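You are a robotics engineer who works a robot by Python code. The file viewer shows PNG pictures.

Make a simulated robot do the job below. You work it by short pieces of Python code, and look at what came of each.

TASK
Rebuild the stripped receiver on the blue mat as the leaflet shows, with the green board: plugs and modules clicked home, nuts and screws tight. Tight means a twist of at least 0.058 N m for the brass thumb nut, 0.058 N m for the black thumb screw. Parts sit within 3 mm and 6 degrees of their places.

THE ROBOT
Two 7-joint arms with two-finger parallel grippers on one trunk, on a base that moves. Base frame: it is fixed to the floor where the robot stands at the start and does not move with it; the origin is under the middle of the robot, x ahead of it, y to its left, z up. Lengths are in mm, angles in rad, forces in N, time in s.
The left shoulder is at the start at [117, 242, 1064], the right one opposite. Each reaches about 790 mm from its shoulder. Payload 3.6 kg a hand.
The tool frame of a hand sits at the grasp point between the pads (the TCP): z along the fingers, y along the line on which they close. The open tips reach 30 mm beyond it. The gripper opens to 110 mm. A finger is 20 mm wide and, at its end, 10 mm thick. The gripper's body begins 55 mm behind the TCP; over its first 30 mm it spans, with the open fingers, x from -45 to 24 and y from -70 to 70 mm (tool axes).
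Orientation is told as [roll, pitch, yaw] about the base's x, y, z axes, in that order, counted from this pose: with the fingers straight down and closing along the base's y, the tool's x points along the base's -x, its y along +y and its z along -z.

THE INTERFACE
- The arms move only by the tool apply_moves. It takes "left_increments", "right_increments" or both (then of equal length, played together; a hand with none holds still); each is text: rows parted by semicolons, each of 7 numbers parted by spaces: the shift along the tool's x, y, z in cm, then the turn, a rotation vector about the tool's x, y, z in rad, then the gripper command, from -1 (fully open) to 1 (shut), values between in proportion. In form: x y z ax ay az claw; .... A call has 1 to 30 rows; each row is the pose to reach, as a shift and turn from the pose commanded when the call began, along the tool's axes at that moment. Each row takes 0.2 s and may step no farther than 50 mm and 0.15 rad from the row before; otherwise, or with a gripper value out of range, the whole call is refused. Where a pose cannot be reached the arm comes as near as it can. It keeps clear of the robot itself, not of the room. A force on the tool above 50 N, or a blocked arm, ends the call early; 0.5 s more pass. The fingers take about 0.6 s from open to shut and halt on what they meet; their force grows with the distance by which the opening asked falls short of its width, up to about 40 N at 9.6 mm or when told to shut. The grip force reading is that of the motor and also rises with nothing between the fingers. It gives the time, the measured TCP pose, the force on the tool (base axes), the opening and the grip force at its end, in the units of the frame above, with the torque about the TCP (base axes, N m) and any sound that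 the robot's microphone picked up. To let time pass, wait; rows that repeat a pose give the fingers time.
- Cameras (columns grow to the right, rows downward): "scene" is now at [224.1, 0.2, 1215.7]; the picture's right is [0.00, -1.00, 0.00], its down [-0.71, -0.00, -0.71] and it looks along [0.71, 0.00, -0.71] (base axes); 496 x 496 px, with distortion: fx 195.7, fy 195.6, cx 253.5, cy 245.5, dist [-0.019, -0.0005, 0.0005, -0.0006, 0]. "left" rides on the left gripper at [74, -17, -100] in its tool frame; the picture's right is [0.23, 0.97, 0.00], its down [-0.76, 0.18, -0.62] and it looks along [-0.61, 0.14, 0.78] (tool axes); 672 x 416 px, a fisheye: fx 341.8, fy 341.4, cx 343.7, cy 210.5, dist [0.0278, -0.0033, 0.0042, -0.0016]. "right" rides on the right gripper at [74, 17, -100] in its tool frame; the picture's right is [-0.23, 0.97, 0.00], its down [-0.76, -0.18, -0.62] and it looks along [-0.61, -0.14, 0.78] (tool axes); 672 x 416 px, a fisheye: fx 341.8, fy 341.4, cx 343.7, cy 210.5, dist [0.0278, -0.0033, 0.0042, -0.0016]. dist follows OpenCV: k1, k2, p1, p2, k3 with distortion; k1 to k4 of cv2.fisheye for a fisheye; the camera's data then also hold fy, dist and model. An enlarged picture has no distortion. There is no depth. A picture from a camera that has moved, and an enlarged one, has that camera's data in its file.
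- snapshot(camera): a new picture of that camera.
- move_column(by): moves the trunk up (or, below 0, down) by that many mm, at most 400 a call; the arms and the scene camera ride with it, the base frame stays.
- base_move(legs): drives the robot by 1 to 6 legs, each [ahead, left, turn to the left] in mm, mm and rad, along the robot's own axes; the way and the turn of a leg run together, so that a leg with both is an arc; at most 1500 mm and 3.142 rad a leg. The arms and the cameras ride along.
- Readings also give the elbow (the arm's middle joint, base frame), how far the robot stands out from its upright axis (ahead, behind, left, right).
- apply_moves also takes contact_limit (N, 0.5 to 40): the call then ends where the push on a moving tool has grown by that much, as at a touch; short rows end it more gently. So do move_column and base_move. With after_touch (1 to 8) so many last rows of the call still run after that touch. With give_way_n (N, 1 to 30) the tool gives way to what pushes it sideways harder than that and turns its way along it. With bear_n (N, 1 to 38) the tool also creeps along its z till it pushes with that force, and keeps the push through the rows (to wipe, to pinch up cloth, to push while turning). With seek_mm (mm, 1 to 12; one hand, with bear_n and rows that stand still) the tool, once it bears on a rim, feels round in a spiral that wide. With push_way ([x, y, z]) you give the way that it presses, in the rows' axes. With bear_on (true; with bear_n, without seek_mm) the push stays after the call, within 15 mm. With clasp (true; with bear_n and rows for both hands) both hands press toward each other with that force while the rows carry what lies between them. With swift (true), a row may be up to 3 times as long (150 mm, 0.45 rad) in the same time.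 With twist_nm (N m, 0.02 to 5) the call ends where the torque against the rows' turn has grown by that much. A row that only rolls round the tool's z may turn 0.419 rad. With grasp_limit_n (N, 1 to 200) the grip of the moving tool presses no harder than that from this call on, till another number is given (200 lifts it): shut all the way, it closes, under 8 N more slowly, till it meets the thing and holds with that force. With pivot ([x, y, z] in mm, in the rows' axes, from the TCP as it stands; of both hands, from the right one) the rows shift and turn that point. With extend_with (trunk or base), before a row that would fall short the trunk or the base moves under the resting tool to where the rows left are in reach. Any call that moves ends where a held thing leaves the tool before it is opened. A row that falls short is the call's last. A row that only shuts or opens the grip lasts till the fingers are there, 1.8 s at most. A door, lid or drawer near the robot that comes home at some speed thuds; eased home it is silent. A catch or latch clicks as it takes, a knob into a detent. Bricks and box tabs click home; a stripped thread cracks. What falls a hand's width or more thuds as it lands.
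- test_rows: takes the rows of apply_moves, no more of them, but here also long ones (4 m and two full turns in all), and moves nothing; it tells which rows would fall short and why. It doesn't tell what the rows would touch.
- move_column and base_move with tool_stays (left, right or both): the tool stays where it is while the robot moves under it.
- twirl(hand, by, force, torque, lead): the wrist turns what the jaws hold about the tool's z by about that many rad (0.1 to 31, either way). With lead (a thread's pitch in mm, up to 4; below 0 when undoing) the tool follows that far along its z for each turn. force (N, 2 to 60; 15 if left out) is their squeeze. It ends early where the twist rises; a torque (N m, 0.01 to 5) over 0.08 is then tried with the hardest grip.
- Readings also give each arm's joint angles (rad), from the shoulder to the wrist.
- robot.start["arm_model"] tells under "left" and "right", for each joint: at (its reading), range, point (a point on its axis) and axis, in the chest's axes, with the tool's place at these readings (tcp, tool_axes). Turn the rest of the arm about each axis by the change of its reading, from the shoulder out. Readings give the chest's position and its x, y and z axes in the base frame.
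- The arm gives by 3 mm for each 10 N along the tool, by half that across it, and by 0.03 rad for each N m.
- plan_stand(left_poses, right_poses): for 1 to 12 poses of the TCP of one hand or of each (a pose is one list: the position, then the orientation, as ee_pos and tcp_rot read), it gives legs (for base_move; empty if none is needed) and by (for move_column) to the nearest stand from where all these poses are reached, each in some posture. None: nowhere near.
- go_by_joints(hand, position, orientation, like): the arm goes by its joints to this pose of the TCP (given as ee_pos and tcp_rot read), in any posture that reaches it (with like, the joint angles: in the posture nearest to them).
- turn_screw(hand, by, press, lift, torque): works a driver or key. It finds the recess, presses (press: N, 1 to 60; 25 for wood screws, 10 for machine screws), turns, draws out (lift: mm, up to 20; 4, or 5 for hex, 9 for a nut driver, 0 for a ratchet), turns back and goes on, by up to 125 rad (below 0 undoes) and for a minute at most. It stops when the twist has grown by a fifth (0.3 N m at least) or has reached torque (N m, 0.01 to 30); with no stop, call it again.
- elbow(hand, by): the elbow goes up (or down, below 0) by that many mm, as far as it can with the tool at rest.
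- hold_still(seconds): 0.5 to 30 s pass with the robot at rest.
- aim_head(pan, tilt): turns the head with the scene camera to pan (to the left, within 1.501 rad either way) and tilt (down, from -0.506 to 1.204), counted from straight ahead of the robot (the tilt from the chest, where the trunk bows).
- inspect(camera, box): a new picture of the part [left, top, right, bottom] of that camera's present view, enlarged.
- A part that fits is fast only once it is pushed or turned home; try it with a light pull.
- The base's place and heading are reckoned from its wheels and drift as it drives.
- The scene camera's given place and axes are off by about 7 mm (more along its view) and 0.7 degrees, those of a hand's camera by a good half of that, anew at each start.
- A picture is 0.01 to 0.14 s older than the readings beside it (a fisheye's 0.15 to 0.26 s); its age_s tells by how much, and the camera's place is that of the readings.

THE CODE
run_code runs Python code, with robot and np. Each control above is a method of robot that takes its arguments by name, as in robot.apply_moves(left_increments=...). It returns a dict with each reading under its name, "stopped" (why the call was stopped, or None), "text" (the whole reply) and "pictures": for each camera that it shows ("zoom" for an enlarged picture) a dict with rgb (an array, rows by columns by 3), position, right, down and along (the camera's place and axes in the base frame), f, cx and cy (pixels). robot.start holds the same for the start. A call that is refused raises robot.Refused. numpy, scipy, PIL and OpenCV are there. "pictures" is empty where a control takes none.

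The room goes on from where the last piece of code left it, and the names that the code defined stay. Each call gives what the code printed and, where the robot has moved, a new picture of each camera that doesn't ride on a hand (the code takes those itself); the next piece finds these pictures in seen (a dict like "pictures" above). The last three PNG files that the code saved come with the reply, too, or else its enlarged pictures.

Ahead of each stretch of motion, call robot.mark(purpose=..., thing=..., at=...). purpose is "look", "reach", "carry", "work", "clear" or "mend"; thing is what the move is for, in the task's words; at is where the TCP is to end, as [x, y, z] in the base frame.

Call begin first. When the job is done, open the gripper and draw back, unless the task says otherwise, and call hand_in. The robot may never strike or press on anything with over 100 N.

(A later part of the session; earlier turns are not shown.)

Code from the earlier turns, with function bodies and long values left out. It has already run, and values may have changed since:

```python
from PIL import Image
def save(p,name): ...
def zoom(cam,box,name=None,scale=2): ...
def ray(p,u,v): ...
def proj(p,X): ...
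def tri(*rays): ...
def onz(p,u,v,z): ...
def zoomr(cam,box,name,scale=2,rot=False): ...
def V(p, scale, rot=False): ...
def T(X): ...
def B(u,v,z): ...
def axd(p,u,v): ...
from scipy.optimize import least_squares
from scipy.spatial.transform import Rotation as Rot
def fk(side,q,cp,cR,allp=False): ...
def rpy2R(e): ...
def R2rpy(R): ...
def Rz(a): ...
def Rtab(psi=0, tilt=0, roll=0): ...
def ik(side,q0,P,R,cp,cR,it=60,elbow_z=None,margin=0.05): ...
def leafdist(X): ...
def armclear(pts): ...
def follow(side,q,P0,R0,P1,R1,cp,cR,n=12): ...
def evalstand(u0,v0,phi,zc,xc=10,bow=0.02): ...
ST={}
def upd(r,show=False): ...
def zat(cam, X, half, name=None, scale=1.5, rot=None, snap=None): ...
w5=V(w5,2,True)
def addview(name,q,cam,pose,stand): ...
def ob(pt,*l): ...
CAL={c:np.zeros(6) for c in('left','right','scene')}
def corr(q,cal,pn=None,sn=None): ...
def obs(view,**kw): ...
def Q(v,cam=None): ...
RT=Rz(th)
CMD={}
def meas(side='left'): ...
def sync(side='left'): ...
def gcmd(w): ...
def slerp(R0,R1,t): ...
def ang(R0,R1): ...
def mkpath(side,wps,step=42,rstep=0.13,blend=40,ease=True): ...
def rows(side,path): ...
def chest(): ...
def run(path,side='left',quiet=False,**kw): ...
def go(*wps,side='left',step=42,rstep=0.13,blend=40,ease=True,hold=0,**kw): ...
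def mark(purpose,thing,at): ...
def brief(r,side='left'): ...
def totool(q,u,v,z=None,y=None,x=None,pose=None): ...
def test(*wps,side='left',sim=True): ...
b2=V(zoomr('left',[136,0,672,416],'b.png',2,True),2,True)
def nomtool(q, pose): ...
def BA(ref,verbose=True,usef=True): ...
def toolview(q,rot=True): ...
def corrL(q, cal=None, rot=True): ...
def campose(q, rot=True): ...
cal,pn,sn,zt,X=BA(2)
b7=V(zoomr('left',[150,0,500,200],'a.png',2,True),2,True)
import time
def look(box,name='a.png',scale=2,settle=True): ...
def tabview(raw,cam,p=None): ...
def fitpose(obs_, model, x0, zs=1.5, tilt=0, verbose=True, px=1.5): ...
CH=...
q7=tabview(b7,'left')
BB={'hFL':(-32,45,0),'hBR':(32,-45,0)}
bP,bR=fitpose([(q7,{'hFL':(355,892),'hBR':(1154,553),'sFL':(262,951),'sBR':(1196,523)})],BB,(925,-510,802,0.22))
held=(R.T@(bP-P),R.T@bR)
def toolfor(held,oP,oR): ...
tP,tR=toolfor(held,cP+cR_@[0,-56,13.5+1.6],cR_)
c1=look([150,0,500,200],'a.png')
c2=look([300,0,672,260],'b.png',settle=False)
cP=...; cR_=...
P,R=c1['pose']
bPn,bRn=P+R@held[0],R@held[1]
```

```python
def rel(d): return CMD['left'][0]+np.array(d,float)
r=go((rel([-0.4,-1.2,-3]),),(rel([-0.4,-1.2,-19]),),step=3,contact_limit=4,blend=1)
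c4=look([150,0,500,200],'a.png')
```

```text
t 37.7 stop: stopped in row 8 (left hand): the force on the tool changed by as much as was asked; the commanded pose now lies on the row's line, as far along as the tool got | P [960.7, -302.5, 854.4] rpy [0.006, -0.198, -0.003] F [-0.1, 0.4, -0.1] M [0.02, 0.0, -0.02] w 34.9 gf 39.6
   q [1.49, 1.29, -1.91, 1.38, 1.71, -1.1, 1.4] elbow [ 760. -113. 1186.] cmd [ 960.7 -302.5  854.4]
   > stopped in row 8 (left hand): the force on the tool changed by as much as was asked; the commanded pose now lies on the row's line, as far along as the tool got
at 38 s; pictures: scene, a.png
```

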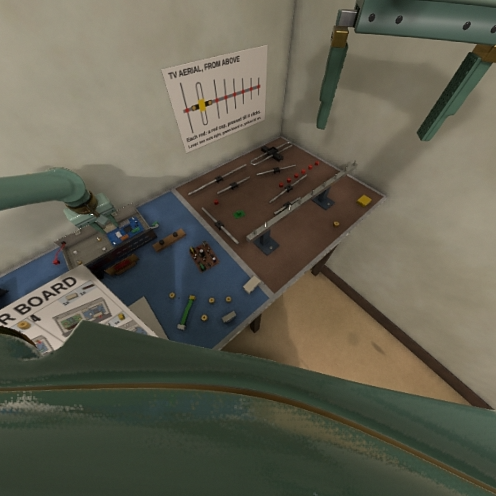

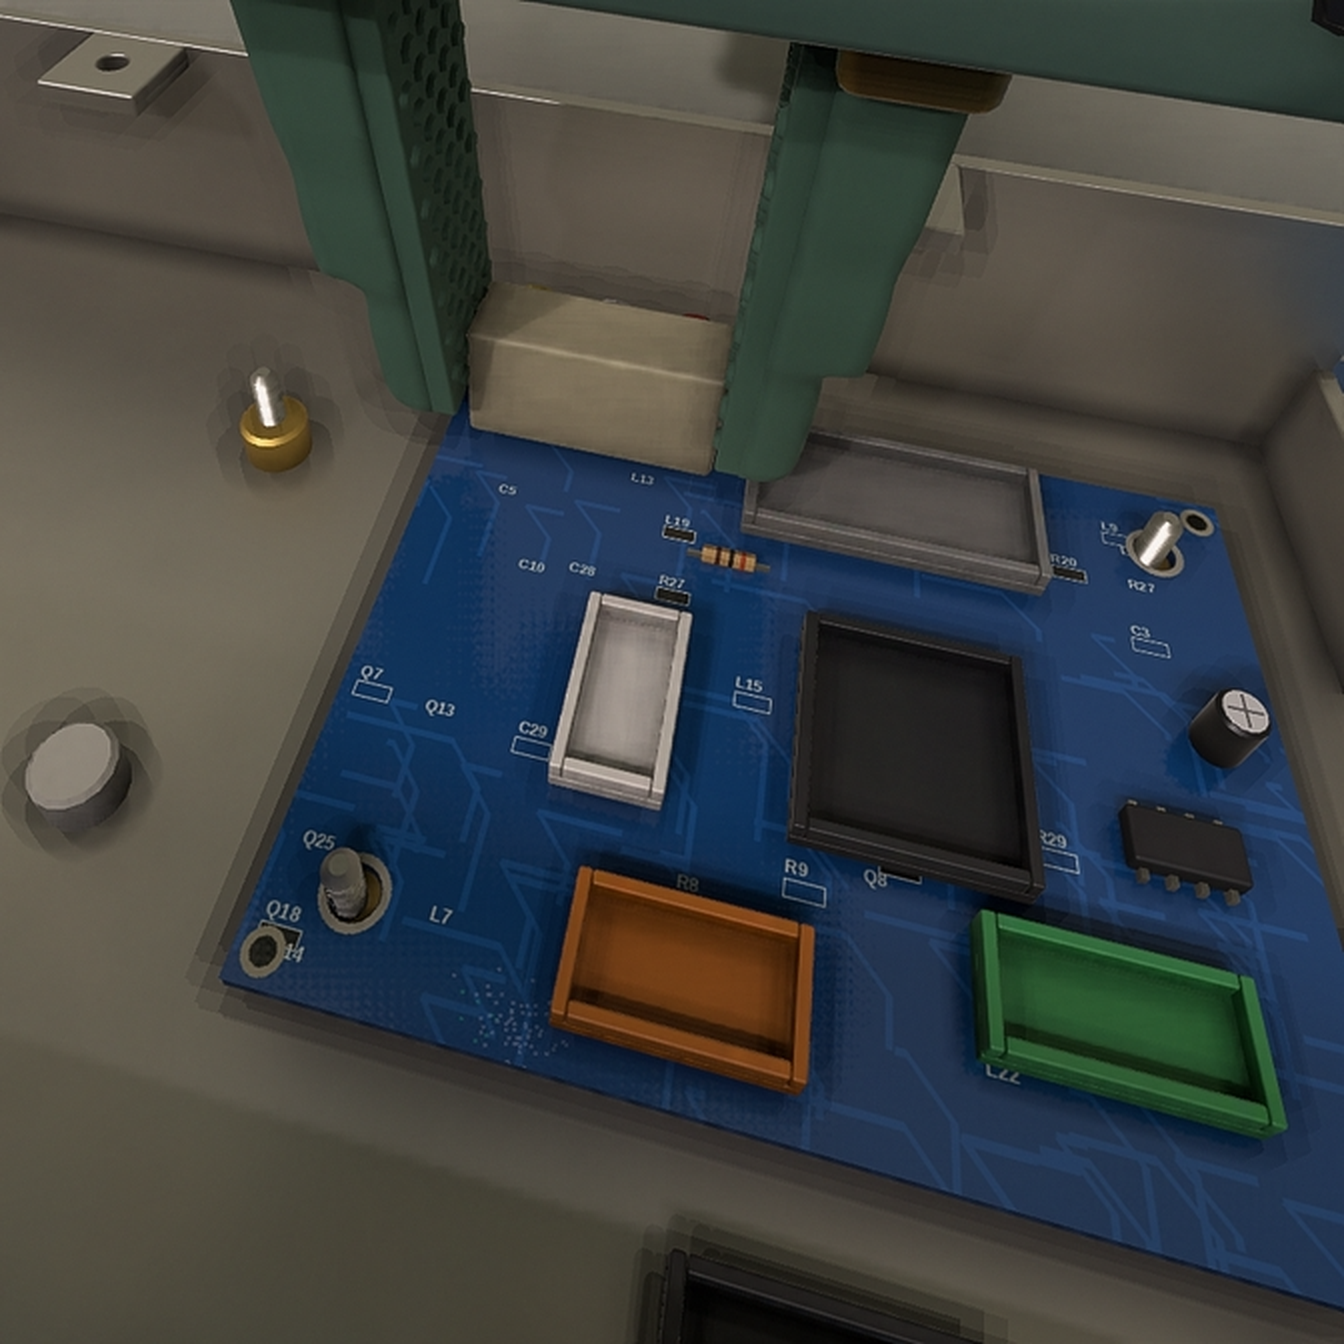

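```python
mark('clear','blue board',rel([-10,0,60]))
r=go((None,None,48),ease=False,hold=1,quiet=True)
c5=look([150,0,500,200],None)
def simpath(wps,dz=0,dbase=(0,0),q0=None,show=True,start=None):
    cp,cR=chest(); cp=cp+[dbase[0],dbase[1],dz]; q=np.array(ST['left_joint angles'] if q0 is None else q0)
    sv=CMD['left']
    if start is not None: CMD['left']=start
    p=mkpath('left',wps); CMD['left']=sv; mc=1e9
    for P,R,g in p:
        q,e1,e2,pts=ik('left',q,P,R,cp,cR,it=15); mc=min(mc,armclear(pts))
    if show: print(' sim: err %.1f %.2f q'%(e1,e2),[round(float(x),2) for x in q],'elbow',pts[3].round(0),'d',round(np.linalg.norm(pts[5]-pts[1])),'clear',round(mc),round(armclear(pts)))
    return q
R0t=Rtab(0)
w=[(rel([-10,0,70]),),((775,-80,930),R0t),((737,-80,850),)]
for dz in (0,80,160,240): simpath(w[:2],dz); simpath(w,dz)
def swivel(P,R,dz=0,dbase=(0,0),q0=None):
    cp,cR=chest(); cp=cp+[dbase[0],dbase[1],dz]; q0=np.array(ST['left_joint angles'] if q0 is None else q0); q0,*_=ik('left',q0,np.array(P,float),R,cp,cR,it=100)
    for sgn in (1,-1):
        q=q0.copy(); prev=None
        for k in range(25):
            p,Rr,pts,axs=fk('left',q,cp,cR,True); J=np.vstack([np.cross(axs,p-pts).T/300,axs.T]); n=np.linalg.svd(J)[2][-1]
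            if prev is None: n=n*np.sign(n[0])*sgn
            elif n@prev<0: n=-n
            prev=n
            if k%3==0: print(sgn,[round(float(x),2) for x in q],pts[3].round(0),round(armclear(pts)))
            q1,e1,e2,_=ik('left',q+0.15*n,np.array(P,float),R,cp,cR)
            if e1>1 or np.linalg.norm(q1-q)<0.03: break
            q=q1
swivel((737,-80,850),R0t,q0=simpath(w,0,show=False))
```

```text
sim: err 0.0 0.00 q [1.6, 2.24, -1.88, 2.1, 1.83, -1.43, 1.2] elbow [ 566.   90. 1226.] d 349 clear 113 113
 sim: err 0.0 0.00 q [1.69, 2.22, -2.23, 2.1, 1.52, -1.19, 1.22] elbow [ 566.   89. 1201.] d 349 clear 53 53
 sim: err 0.0 0.00 q [1.39, 2.04, -2.06, 1.98, 1.62, -0.96, 1.15] elbow [ 622.   63. 1320.] d 379 clear 147 147
 sim: err 0.0 0.00 q [1.45, 1.85, -2.43, 1.9, 1.28, -0.63, 1.35] elbow [ 661.   38. 1293.] d 396 clear 93 93
 sim: err 0.0 0.00 q [1.19, 1.75, -2.19, 1.78, 1.48, -0.55, 1.18] elbow [ 688.   14. 1380.] d 423 clear 153 153
 sim: err 0.0 0.00 q [1.01, 1.45, -2.34, 1.64, 0.79, -0.22, 1.89] elbow [ 727.  -43. 1327.] d 452 clear 104 104
 sim: err 0.0 0.00 q [0.96, 1.44, -2.23, 1.52, 1.46, -0.22, 1.21] elbow [ 728.  -46. 1404.] d 476 clear 153 153
 sim: err 0.0 0.00 q [0.53, 1.2, -1.93, 1.29, 0.94, -0.1, 1.72] elbow [ 715.  -69. 1328.] d 515 clear 103 103
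1 [1.69, 2.22, -2.23, 2.1, 1.52, -1.19, 1.22] [ 566.   89. 1201.] 53
1 [1.98, 2.38, -2.28, 2.1, 1.55, -1.49, 1.21] [ 526.   90. 1141.] 23
1 [2.22, 2.54, -2.27, 2.1, 1.57, -1.79, 1.21] [ 494.   72. 1080.] 6
-1 [1.69, 2.22, -2.23, 2.1, 1.52, -1.19, 1.22] [ 566.   89. 1201.] 53
-1 [1.37, 2.1, -2.1, 2.1, 1.5, -0.93, 1.24] [ 604.   72. 1247.] 75
-1 [1.03, 2.03, -1.92, 2.1, 1.46, -0.72, 1.26] [ 637.   48. 1280.] 87
-1 [0.69, 1.99, -1.71, 2.1, 1.42, -0.54, 1.31] [ 664.   21. 1301.] 94
-1 [0.35, 1.99, -1.49, 2.1, 1.34, -0.38, 1.38] [ 687.   -8. 1316.] 99
-1 [0.05, 2.01, -1.29, 2.1, 1.18, -0.23, 1.53] [ 707.  -38. 1325.] 102
-1 [-0.13, 2.04, -1.19, 2.1, 0.92, -0.14, 1.81] [ 719.  -58. 1328.] 104
-1 [-0.22, 2.05, -1.14, 2.1, 0.61, -0.11, 2.12] [ 725.  -70. 1329.] 104
-1 [-0.27, 2.07, -1.11, 2.1, 0.3, -0.09, 2.44] [ 728.  -77. 1329.] 105
at 39 s; pictures: scene, 110_zoom.png
```

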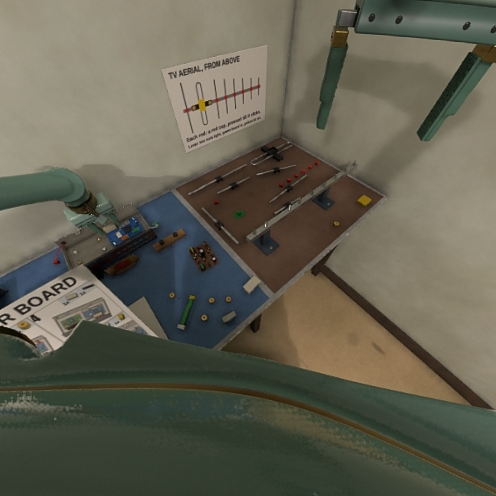

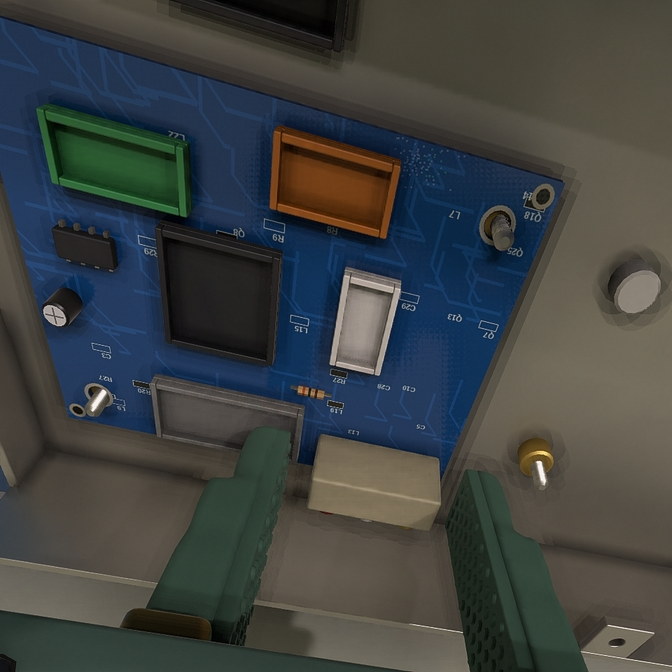

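```python
for tl in (-0.1,-0.2,-0.3):
    Rg=Rtab(0,tl); ax=Rg[:,2]
    G=np.array([735,-80,828.])-25*ax
    w=[(rel([-10,0,70]),),(G+[25,0,85],Rg),(G,)]
    print(tl,G); simpath(w[:2]); q_=simpath(w)
    simpath([(G+[25,0,60],),(G+[196,-135,60],),(G+[196,-135,3],)],q0=q_,start=(G,Rg))
```

```text
-0.1 [737.5 -80.  852.9]
 sim: err 0.0 0.00 q [1.6, 2.23, -1.85, 2.09, 1.97, -1.55, 1.21] elbow [ 568.   89. 1226.] d 353 clear 119 119
 sim: err 0.0 0.00 q [1.71, 2.19, -2.21, 2.04, 1.69, -1.29, 1.18] elbow [ 577.   85. 1199.] d 363 clear 64 64
 sim: err 0.0 0.00 q [1.56, 1.42, -2.04, 1.27, 2.17, -1.27, 1.03] elbow [ 749.  -76. 1196.] d 517 clear 77 139
-0.2 [740.  -80.  852.5]
 sim: err 0.0 0.00 q [1.59, 2.17, -1.85, 2.0, 2.1, -1.64, 1.2] elbow [ 586.   82. 1226.] d 373 clear 125 125
 sim: err 0.0 0.00 q [1.7, 2.12, -2.2, 1.96, 1.84, -1.35, 1.13] elbow [ 596.   77. 1200.] d 382 clear 77 77
 sim: err 0.0 0.00 q [1.52, 1.35, -2.03, 1.13, 2.35, -1.38, 0.95] elbow [ 757.  -95. 1191.] d 538 clear 88 136
-0.3 [742.4 -80.  851.9]
 sim: err 0.0 0.00 q [1.58, 2.11, -1.85, 1.92, 2.22, -1.72, 1.19] elbow [ 603.   74. 1225.] d 393 clear 131 131
 sim: err 0.0 0.00 q [1.68, 2.05, -2.2, 1.88, 1.98, -1.41, 1.09] elbow [ 615.   68. 1202.] d 402 clear 89 89
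 sim: err 0.0 0.00 q [1.47, 1.27, -2.01, 0.96, 2.52, -1.52, 0.89] elbow [ 763. -118. 1181.] d 560 clear 98 131
at 39 s; pictures: none, as the robot has not moved
```

```python
Rg=Rtab(0,-0.17)
mark('reach','green board',(739,-80,853))
r=go((rel([-8,0,70]),),((768,-80,925),Rg,48))
g1=look([180,30,500,250],'a.png')
print(g1['pose'][0])
S5=robot.snapshot(camera='scene')['pictures']['scene']
s5=zat('scene',(B(740,-80,1060)),90,'b.png',2,snap=S5)
```

```text
t 41.1 stop: None | P [769.2, -80.3, 924.7] rpy [-0.005, 0.169, -0.006] F [-0.3, -0.3, 1.0] M [-0.03, 0.03, -0.01] w 48.0 gf 0.0
   q [1.56, 2.17, -1.87, 2.0, 2.04, -1.54, 1.16] elbow [ 588.   83. 1228.] cmd [768. -80. 925.]
[770.8 -81.1 925. ]
at 41 s; pictures: scene, a.png, b.png
```

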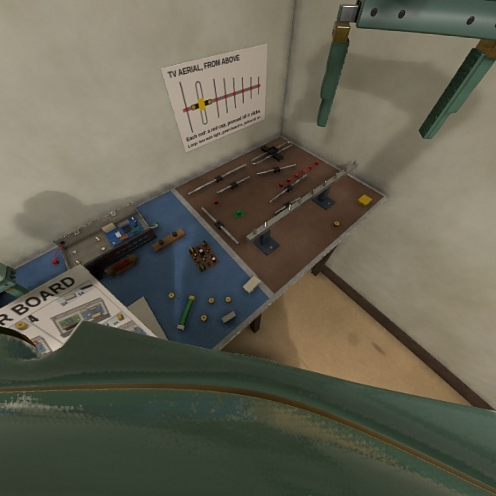

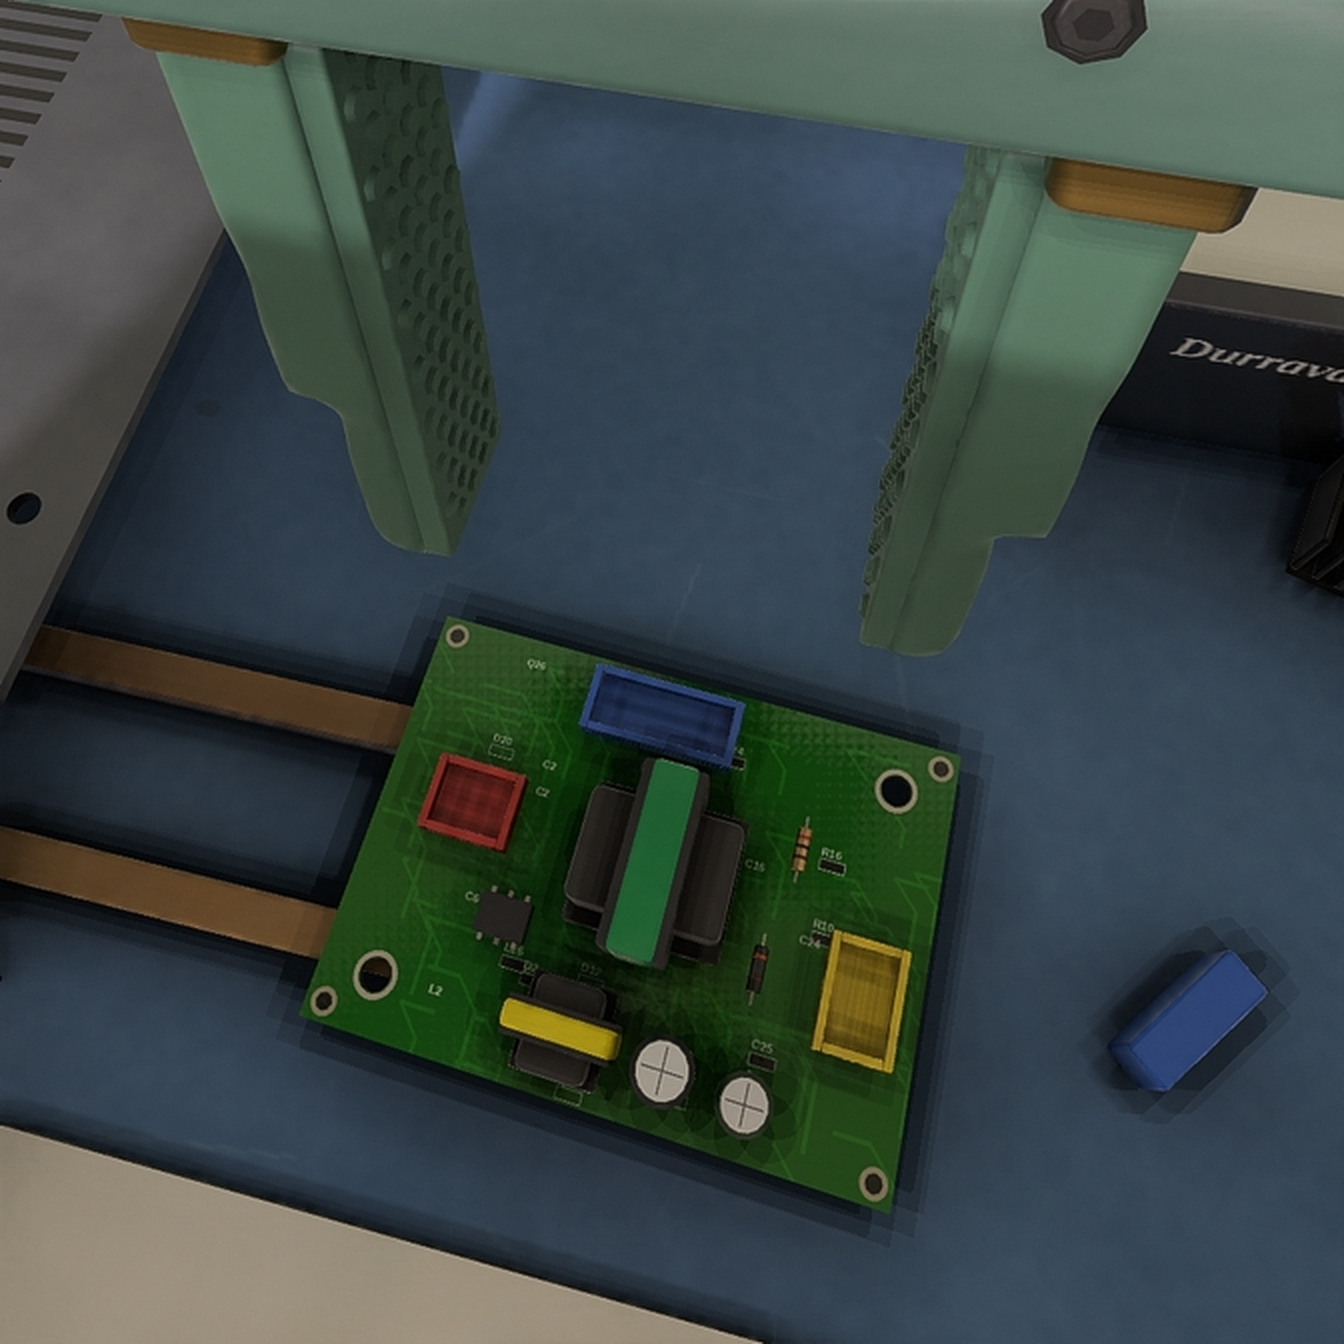

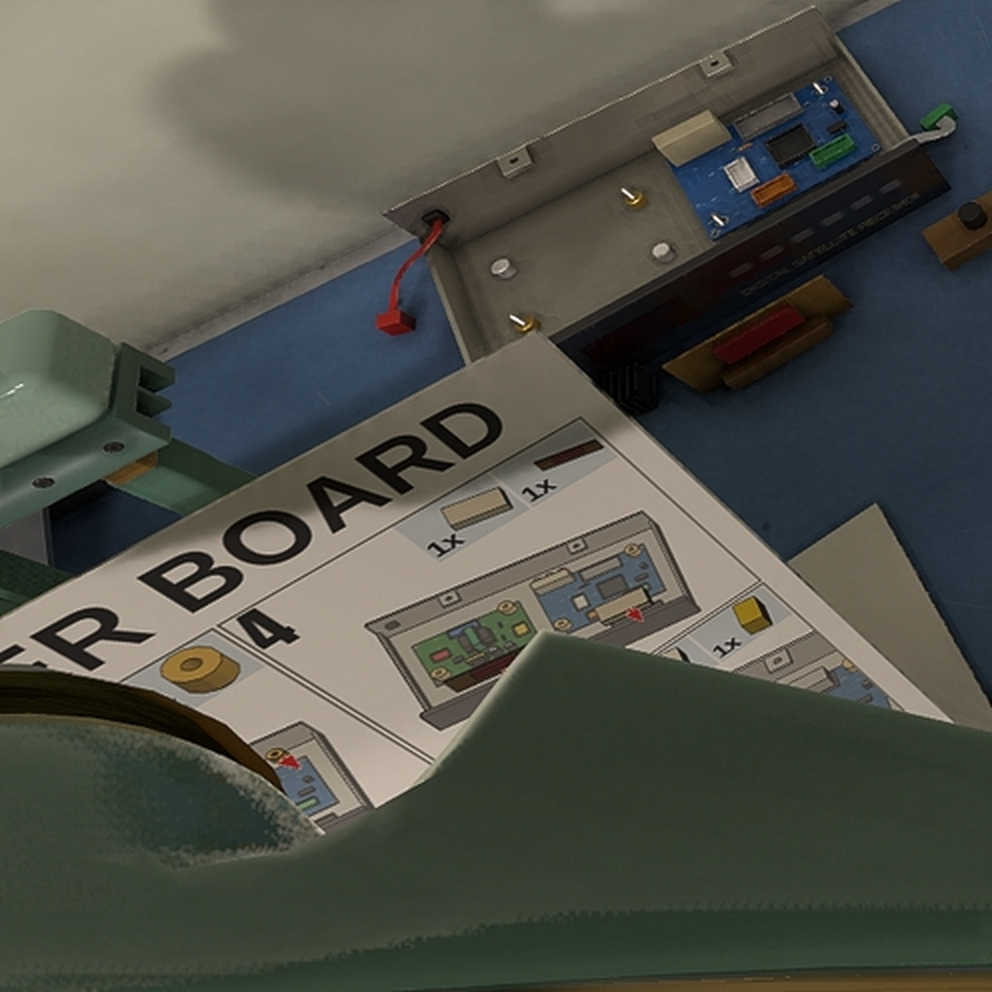

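```python
GB={'hFL':(-26,39,0),'hBR':(26,-39,0),'sFL':(-33,46,0),'sBR':(33,-46,0),'sFR':(-33,-46,0),'sBL':(33,46,0)}
o={'hFL':(375,975),'hBR':(896,791),'sFL':(323,1000),'sBR':(941,768),'sFR':(873,1184),'sBL':(457,636)}
for k,uv in o.items(): print(k,onz(g1,*uv,812.5))
gP,gR=fitpose([(g1,o)],GB,(730,-83,812.5,0),zs=3)
W5=tabview(w5,'left',pn['L2'])
o5={'hFL':(998,1042),'hBR':(1185,727),'sFL':(981,1076),'sBR':(1199,698),'sFR':(1239,873),'sBL':(955,878)}
gP5,gR5=fitpose([(W5,o5)],GB,(730,-83,812.5,0),zs=1)
def inobj(q,P,R):
    q=dict(q); q['position']=R.T@(q['position']-P)
    for k in('right','down','along'): q[k]=R.T@q[k]
    return q
a,b=inobj(g1,gP,gR),inobj(W5,gP5,gR5)
for n,p1,p2 in (('coil FL',(606,950),(1069,926)),('coil FR',(655,964),(1090,913)),('coil BL',(655,759),(1054,835)),('coil BR',(700,769),(1078,821)),('core FR',(718,948),(1117,881)),('core BR',(746,824),(1114,813)),('core FL',(564,903),(1049,926)),('cap1',(662,1071),(1120,936)),('cap2',(744,1105),(1162,910)),('yel L',(500,1022),(1052,995))):
    print(n,*tri(ray(a,*p1),ray(b,*p2)))
g2=look([380,0,672,260],'a.png',settle=False)
g3=look([250,60,400,210],'b.png',settle=False)
```

```text
hFL [709.7 -41.1 812.5]
hBR [ 757.3 -121.9  812.5]
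sFL [704.3 -33.9 812.5]
sBR [ 762.9 -129.2  812.5]
sFR [ 699.1 -125.6  812.5]
sBL [767.9 -37.6 812.5]
fit [733.9 -81.4 810.2] yaw -0.0559 tilt [0.0, 0.0] res [ 3.3 -1.9 -2.3  0.3  0.7  5.5 -1.6 -5.1 -3.   4.3  3.3 -4.5]
fit [730.7 -78.5 811.6] yaw -0.0506 tilt [-0.0, -0.0] res [ 1.  -0.8 -0.2 -1.1  0.3  4.6 -0.6 -3.4  0.5  2.  -1.1 -2.2]
coil FL [-12.9   1.2  20.9] [0.1 0.1]
coil FR [-13.4  -6.4  21.3] [0.5 0.5]
coil BL [17.1  1.7 19.5] [0.6 0.6]
coil BR [17.2 -5.7 17.3] [0.1 0.1]
core FR [ -8.9 -14.9  17.6] [1. 1.]
core BR [ 12.1 -15.1  12. ] [0.3 0.3]
core FL [-7.8 10.  16. ] [0.4 0.4]
cap1 [-26.2 -11.3  15.4] [0.2 0.2]
cap2 [-27.3 -24.2  11.7] [0. 0.]
yel L [-26.8  15.1  10.7] [0.2 0.2]
at 41 s; pictures: a.png, b.png
```

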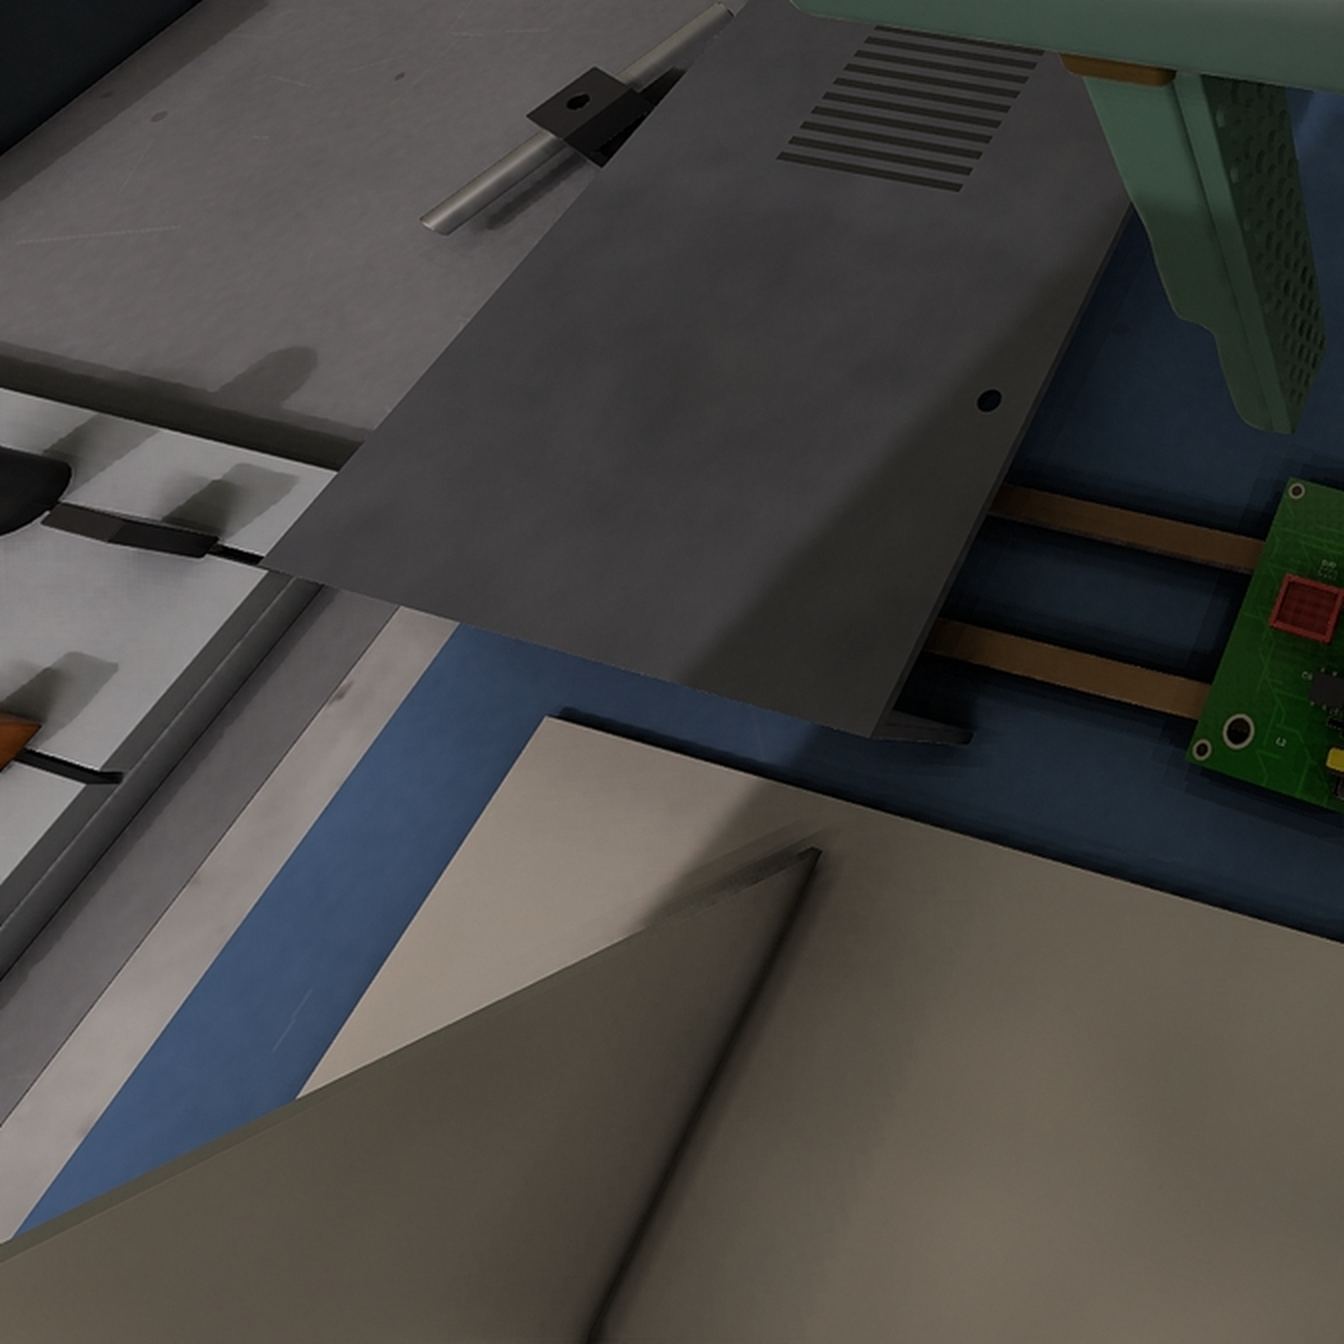

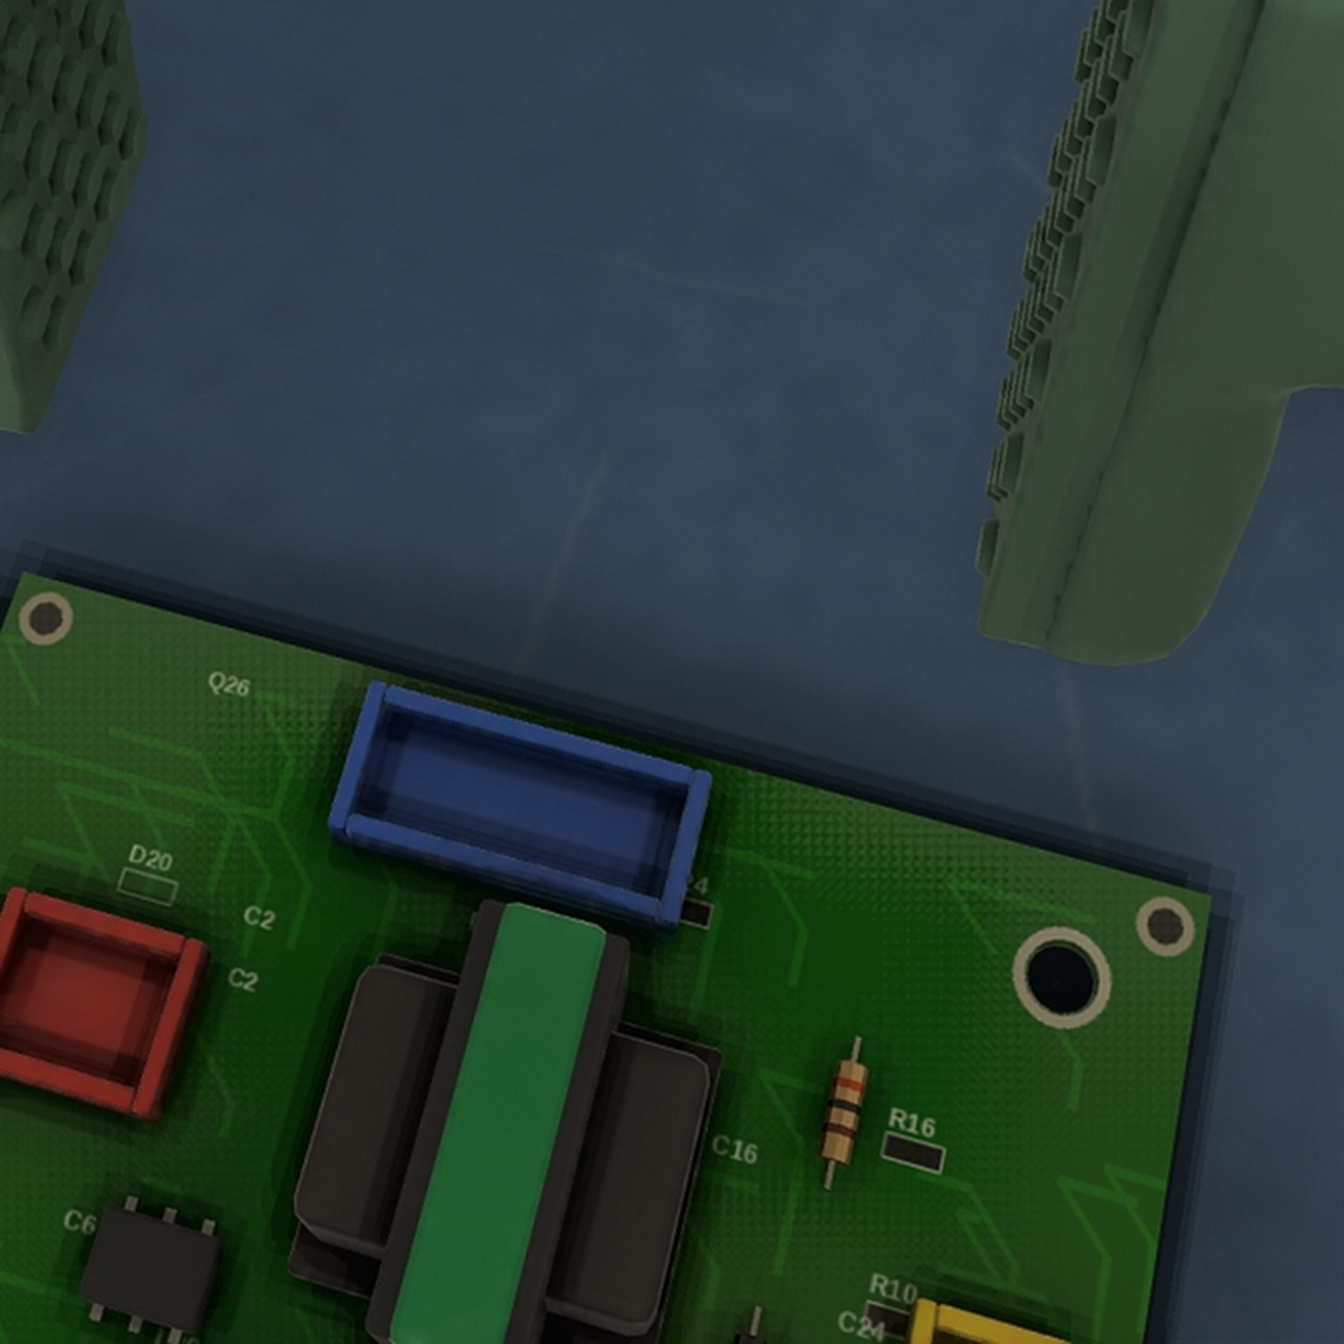

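```python
GB={'hFL':(-26,39,0),'hBR':(26,-39,0),'sFL':(-32,46,0),'sBR':(32,-46,0),'sFR':(-32,-46,0),'sBL':(32,46,0)}
gP,gR=fitpose([(g1,o)],GB,(730,-83,812,0),zs=3)
def yawof(R): return float(np.arctan2(R[1,0],R[0,0]))
def tocmd(q,P,R=None,rotfix=True):
    # the command that brings the tool from where view q saw it to the pose (P,R) of that view's coordinates
    Pv,Rv=q['pose']; Pc,Rc=q['cmd']
    if R is None: return Pc+(P-Pv),Rc
    dy=Rot.from_matrix(Rc@Rv.T).as_rotvec()*np.array([0,0,1.]) if rotfix else np.zeros(3)
    return Pc+(P-Pv),Rot.from_rotvec(dy).as_matrix()@R
Rg=Rtab(yawof(gR),-0.17)
G,Rg=tocmd(g1,gP+gR@[2+5.07,-2.4,37.8],Rg); print(G,R2rpy(Rg))
test((G+[5,0,35],Rg,40),(G,))
r=go((G+[3,0,35],Rg,40),(G,),step=25,blend=15)
g4=look([170,0,520,240],'a.png')
```

```text
fit [733.6 -81.5 812.1] yaw -0.0559 tilt [-0.0, 0.0] res [ 0.7 -0.5 -0.5  0.1 -0.   0.7 -0.3  0.1  0.1  0.3 -0.1 -0.9]
[737.8 -83.2 849.8] [ 0.   0.2 -0. ]
test: every row is in reach
 sim: err 0.0 q [1.66, 2.12, -2.19, 2.0, 1.79, -1.3, 1.11] elbow [ 597.   76. 1205.] d 374 leaflet clearance 75
t 42.4 stop: None | P [737.4, -82.5, 849.4] rpy [-0.002, 0.176, -0.053] F [0.6, 0.7, -1.3] M [0.0, 0.0, 0.02] w 40.0 gf 0.0
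   q [1.64, 2.11, -2.18, 2.0, 1.79, -1.29, 1.1] elbow [ 599.   78. 1207.] cmd [737.8 -83.2 849.8]
at 42 s; pictures: scene, a.png
```

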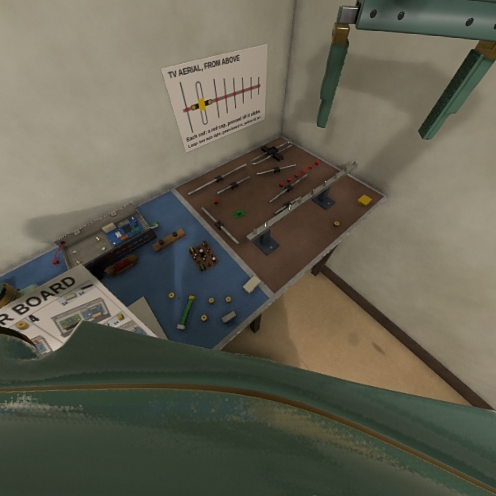

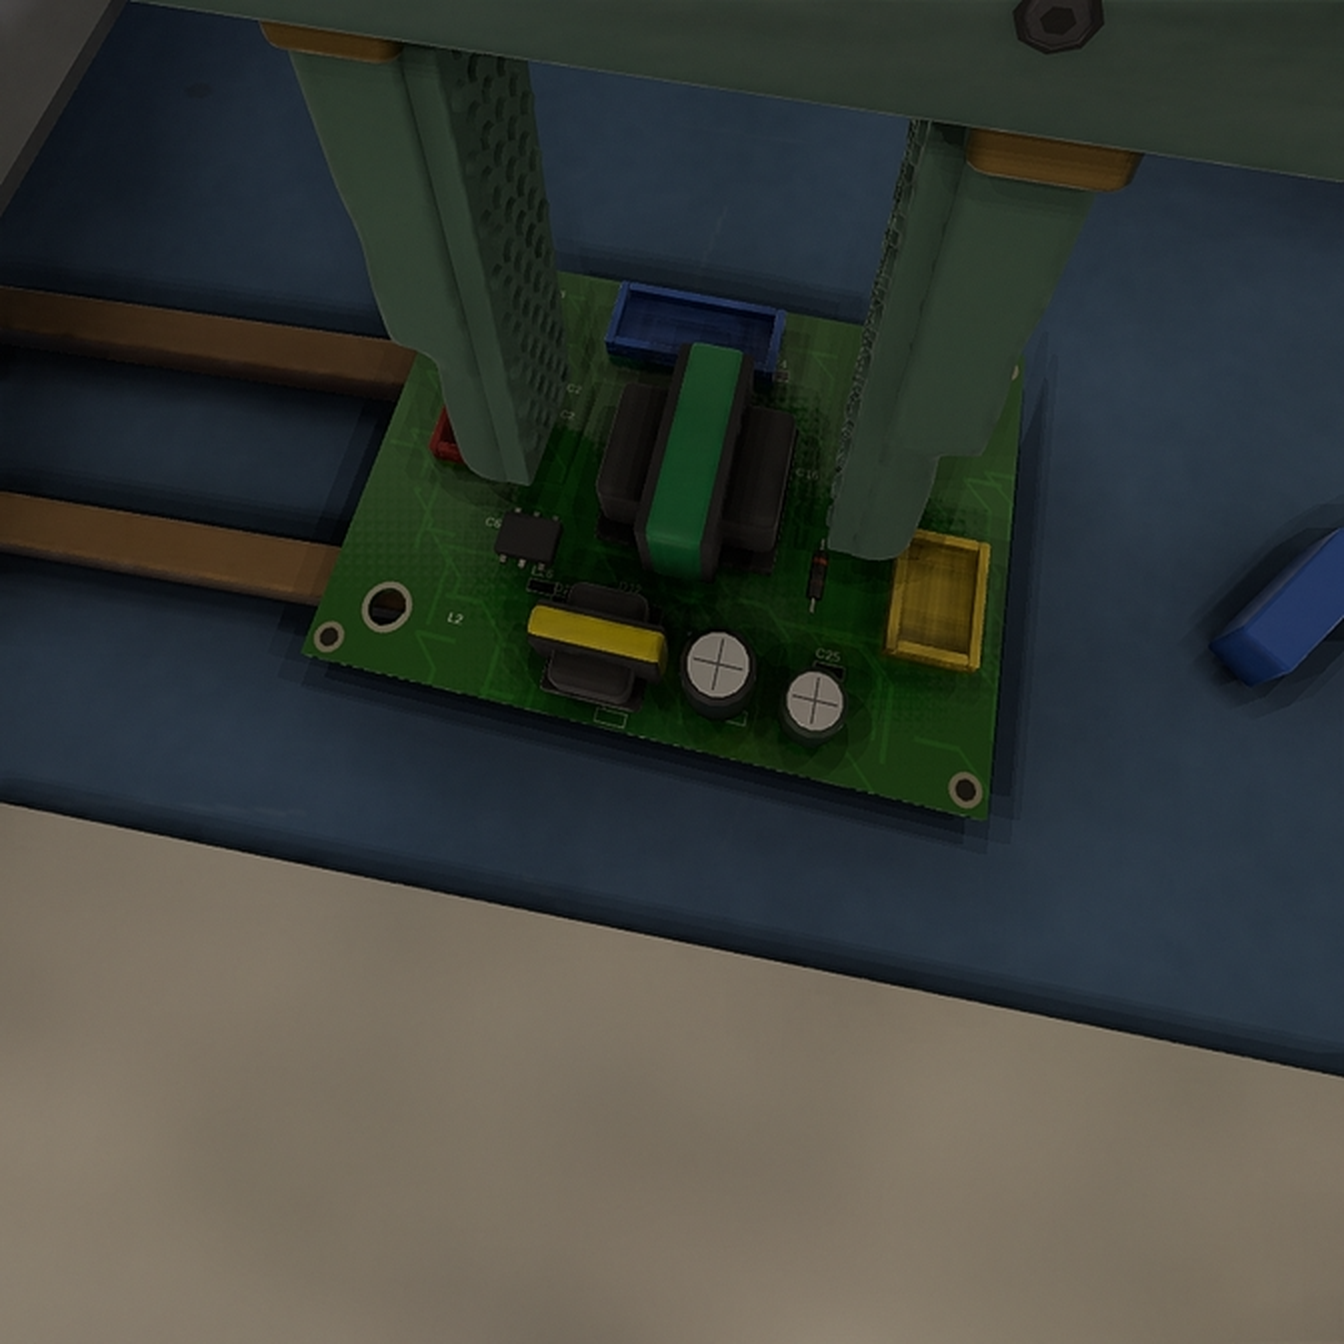

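```python
r=go((None,None,0),grasp_limit_n=35,ease=False,hold=1)
g5=look([170,0,520,240],'a.png')
```

```text
t 43.5 stop: None | P [737.2, -82.6, 849.3] rpy [-0.008, 0.169, -0.056] F [0.3, -0.5, 0.0] M [0.03, 0.01, -0.02] w 24.8 gf 31.3
   q [1.64, 2.12, -2.19, 2.0, 1.79, -1.28, 1.09] elbow [ 597.   77. 1206.] cmd [737.8 -83.2 849.8]
at 44 s; pictures: scene, a.png
```

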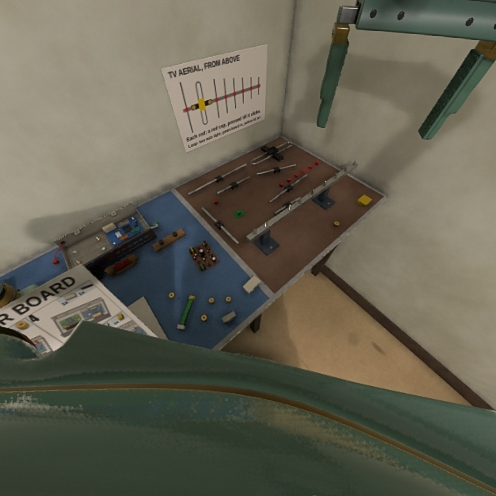

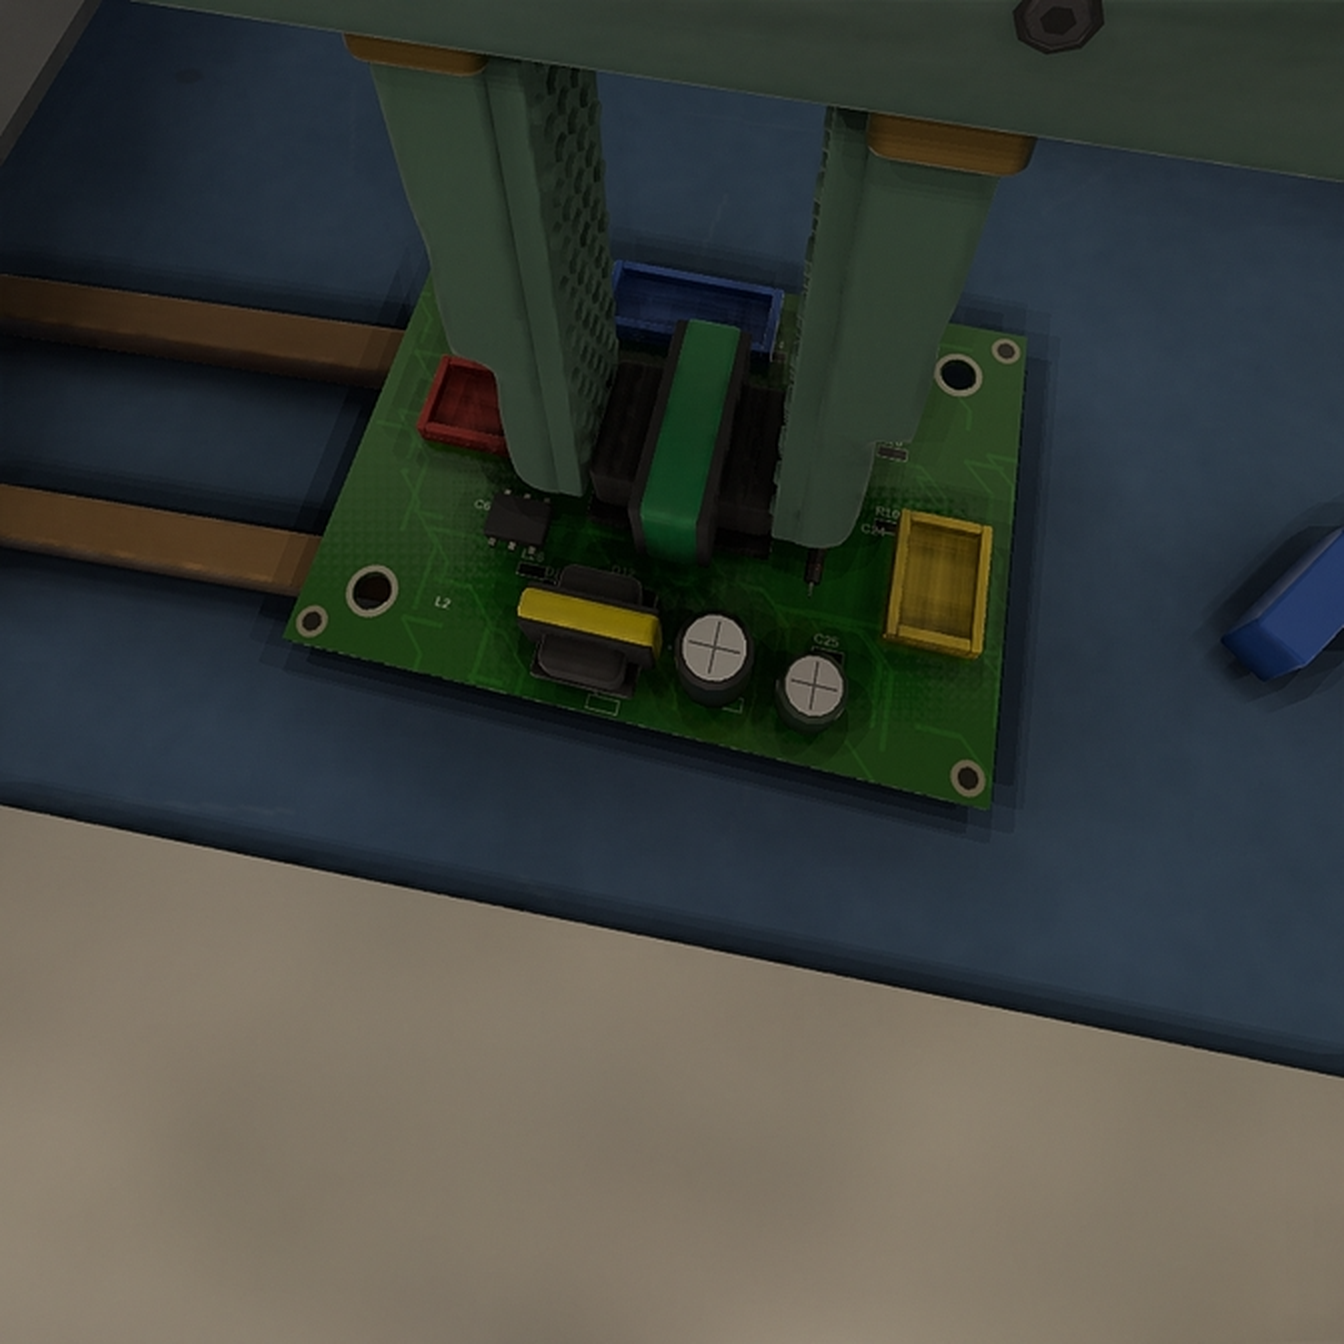

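```python
def look(box,name='a.png',scale=2,settle=True):
    if settle: upd(robot.hold_still(seconds=0.5))
    z=robot.inspect(camera='left',box=[int(round(b)) for b in box])['pictures']['zoom']
    im=Image.fromarray(np.asarray(z['rgb']).astype(np.uint8)).rotate(180)
    im=im.resize((int(im.width*scale),int(im.height*scale)),Image.LANCZOS)
    if name: im.save(name)
    raw=V(z,scale,True); q=tabview(raw,'left')
    q['raw']=raw; q['img']=np.asarray(im); q['meas']=meas(); q['cmd']=CMD['left']; q['w']=ST['left_gripper_width']
    POSELOG.append((q['pose'][0]-q['cmd'][0],q['meas'][0]-q['cmd'][0],Rot.from_matrix(q['pose'][1]@q['cmd'][1].T).as_rotvec(),Rot.from_matrix(q['meas'][1]@q['cmd'][1].T).as_rotvec()))
    return q
POSELOG=[]
o={'hFL':(371,590),'hBR':(958,374),'sFL':(311,620),'sBR':(1006,351),'sFR':(967,778)}
gP,gR=fitpose([(g5,o)],GB,(732,-81,812,-0.05),zs=3,tilt=0.003)
P,R=g5['pose']; held=(R.T@(gP-P),R.T@gR); print(held[0],P)
cP=np.array([931.3,-280.3,800.5]); cR_=Rz(0.004)
tP,tR=toolfor(held,cP+cR_@[0,64,13.5+1.6],cR_); print(tP,R2rpy(tR))
G=CMD['left'][0]
w=[(G+[12,0,45],),(G+[60,-40,62],),(tP+[-3,0,58],tR),(tP+[0,0,15],)]
test(*w)
mark('carry','green board',tP)
r=go(*w,step=36,blend=25)
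g6=look([170,0,520,240],'a.png')
g7=look([30,0,330,240],'b.png',settle=False)
```

```text
fit [731.7 -79.8 812. ] yaw -0.0547 tilt [0.0001, 0.0002] res [ 1.  -0.4 -0.5  0.7 -0.5  0.1 -0.  -1.1  0.   0.6]
[-0.3  2.1 37.8] [737.6 -81.9 849.3]
[ 937.  -218.   852.9] [-0.   0.2  0. ]
test: every row is in reach
 sim: err 0.0 q [1.52, 1.39, -1.95, 1.2, 2.28, -1.4, 1.02] elbow [ 752.  -83. 1193.] d 529 leaflet clearance 86
t 46.0 stop: None | P [936.0, -218.7, 867.2] rpy [-0.013, 0.172, 0.001] F [-0.2, -0.2, -0.2] M [-0.01, -0.03, 0.01] w 24.8 gf 32.0
   q [1.51, 1.39, -1.94, 1.2, 2.28, -1.4, 1.01] elbow [ 753.  -83. 1195.] cmd [ 937.  -218.   867.9]
at 46 s; pictures: scene, a.png, b.png
```

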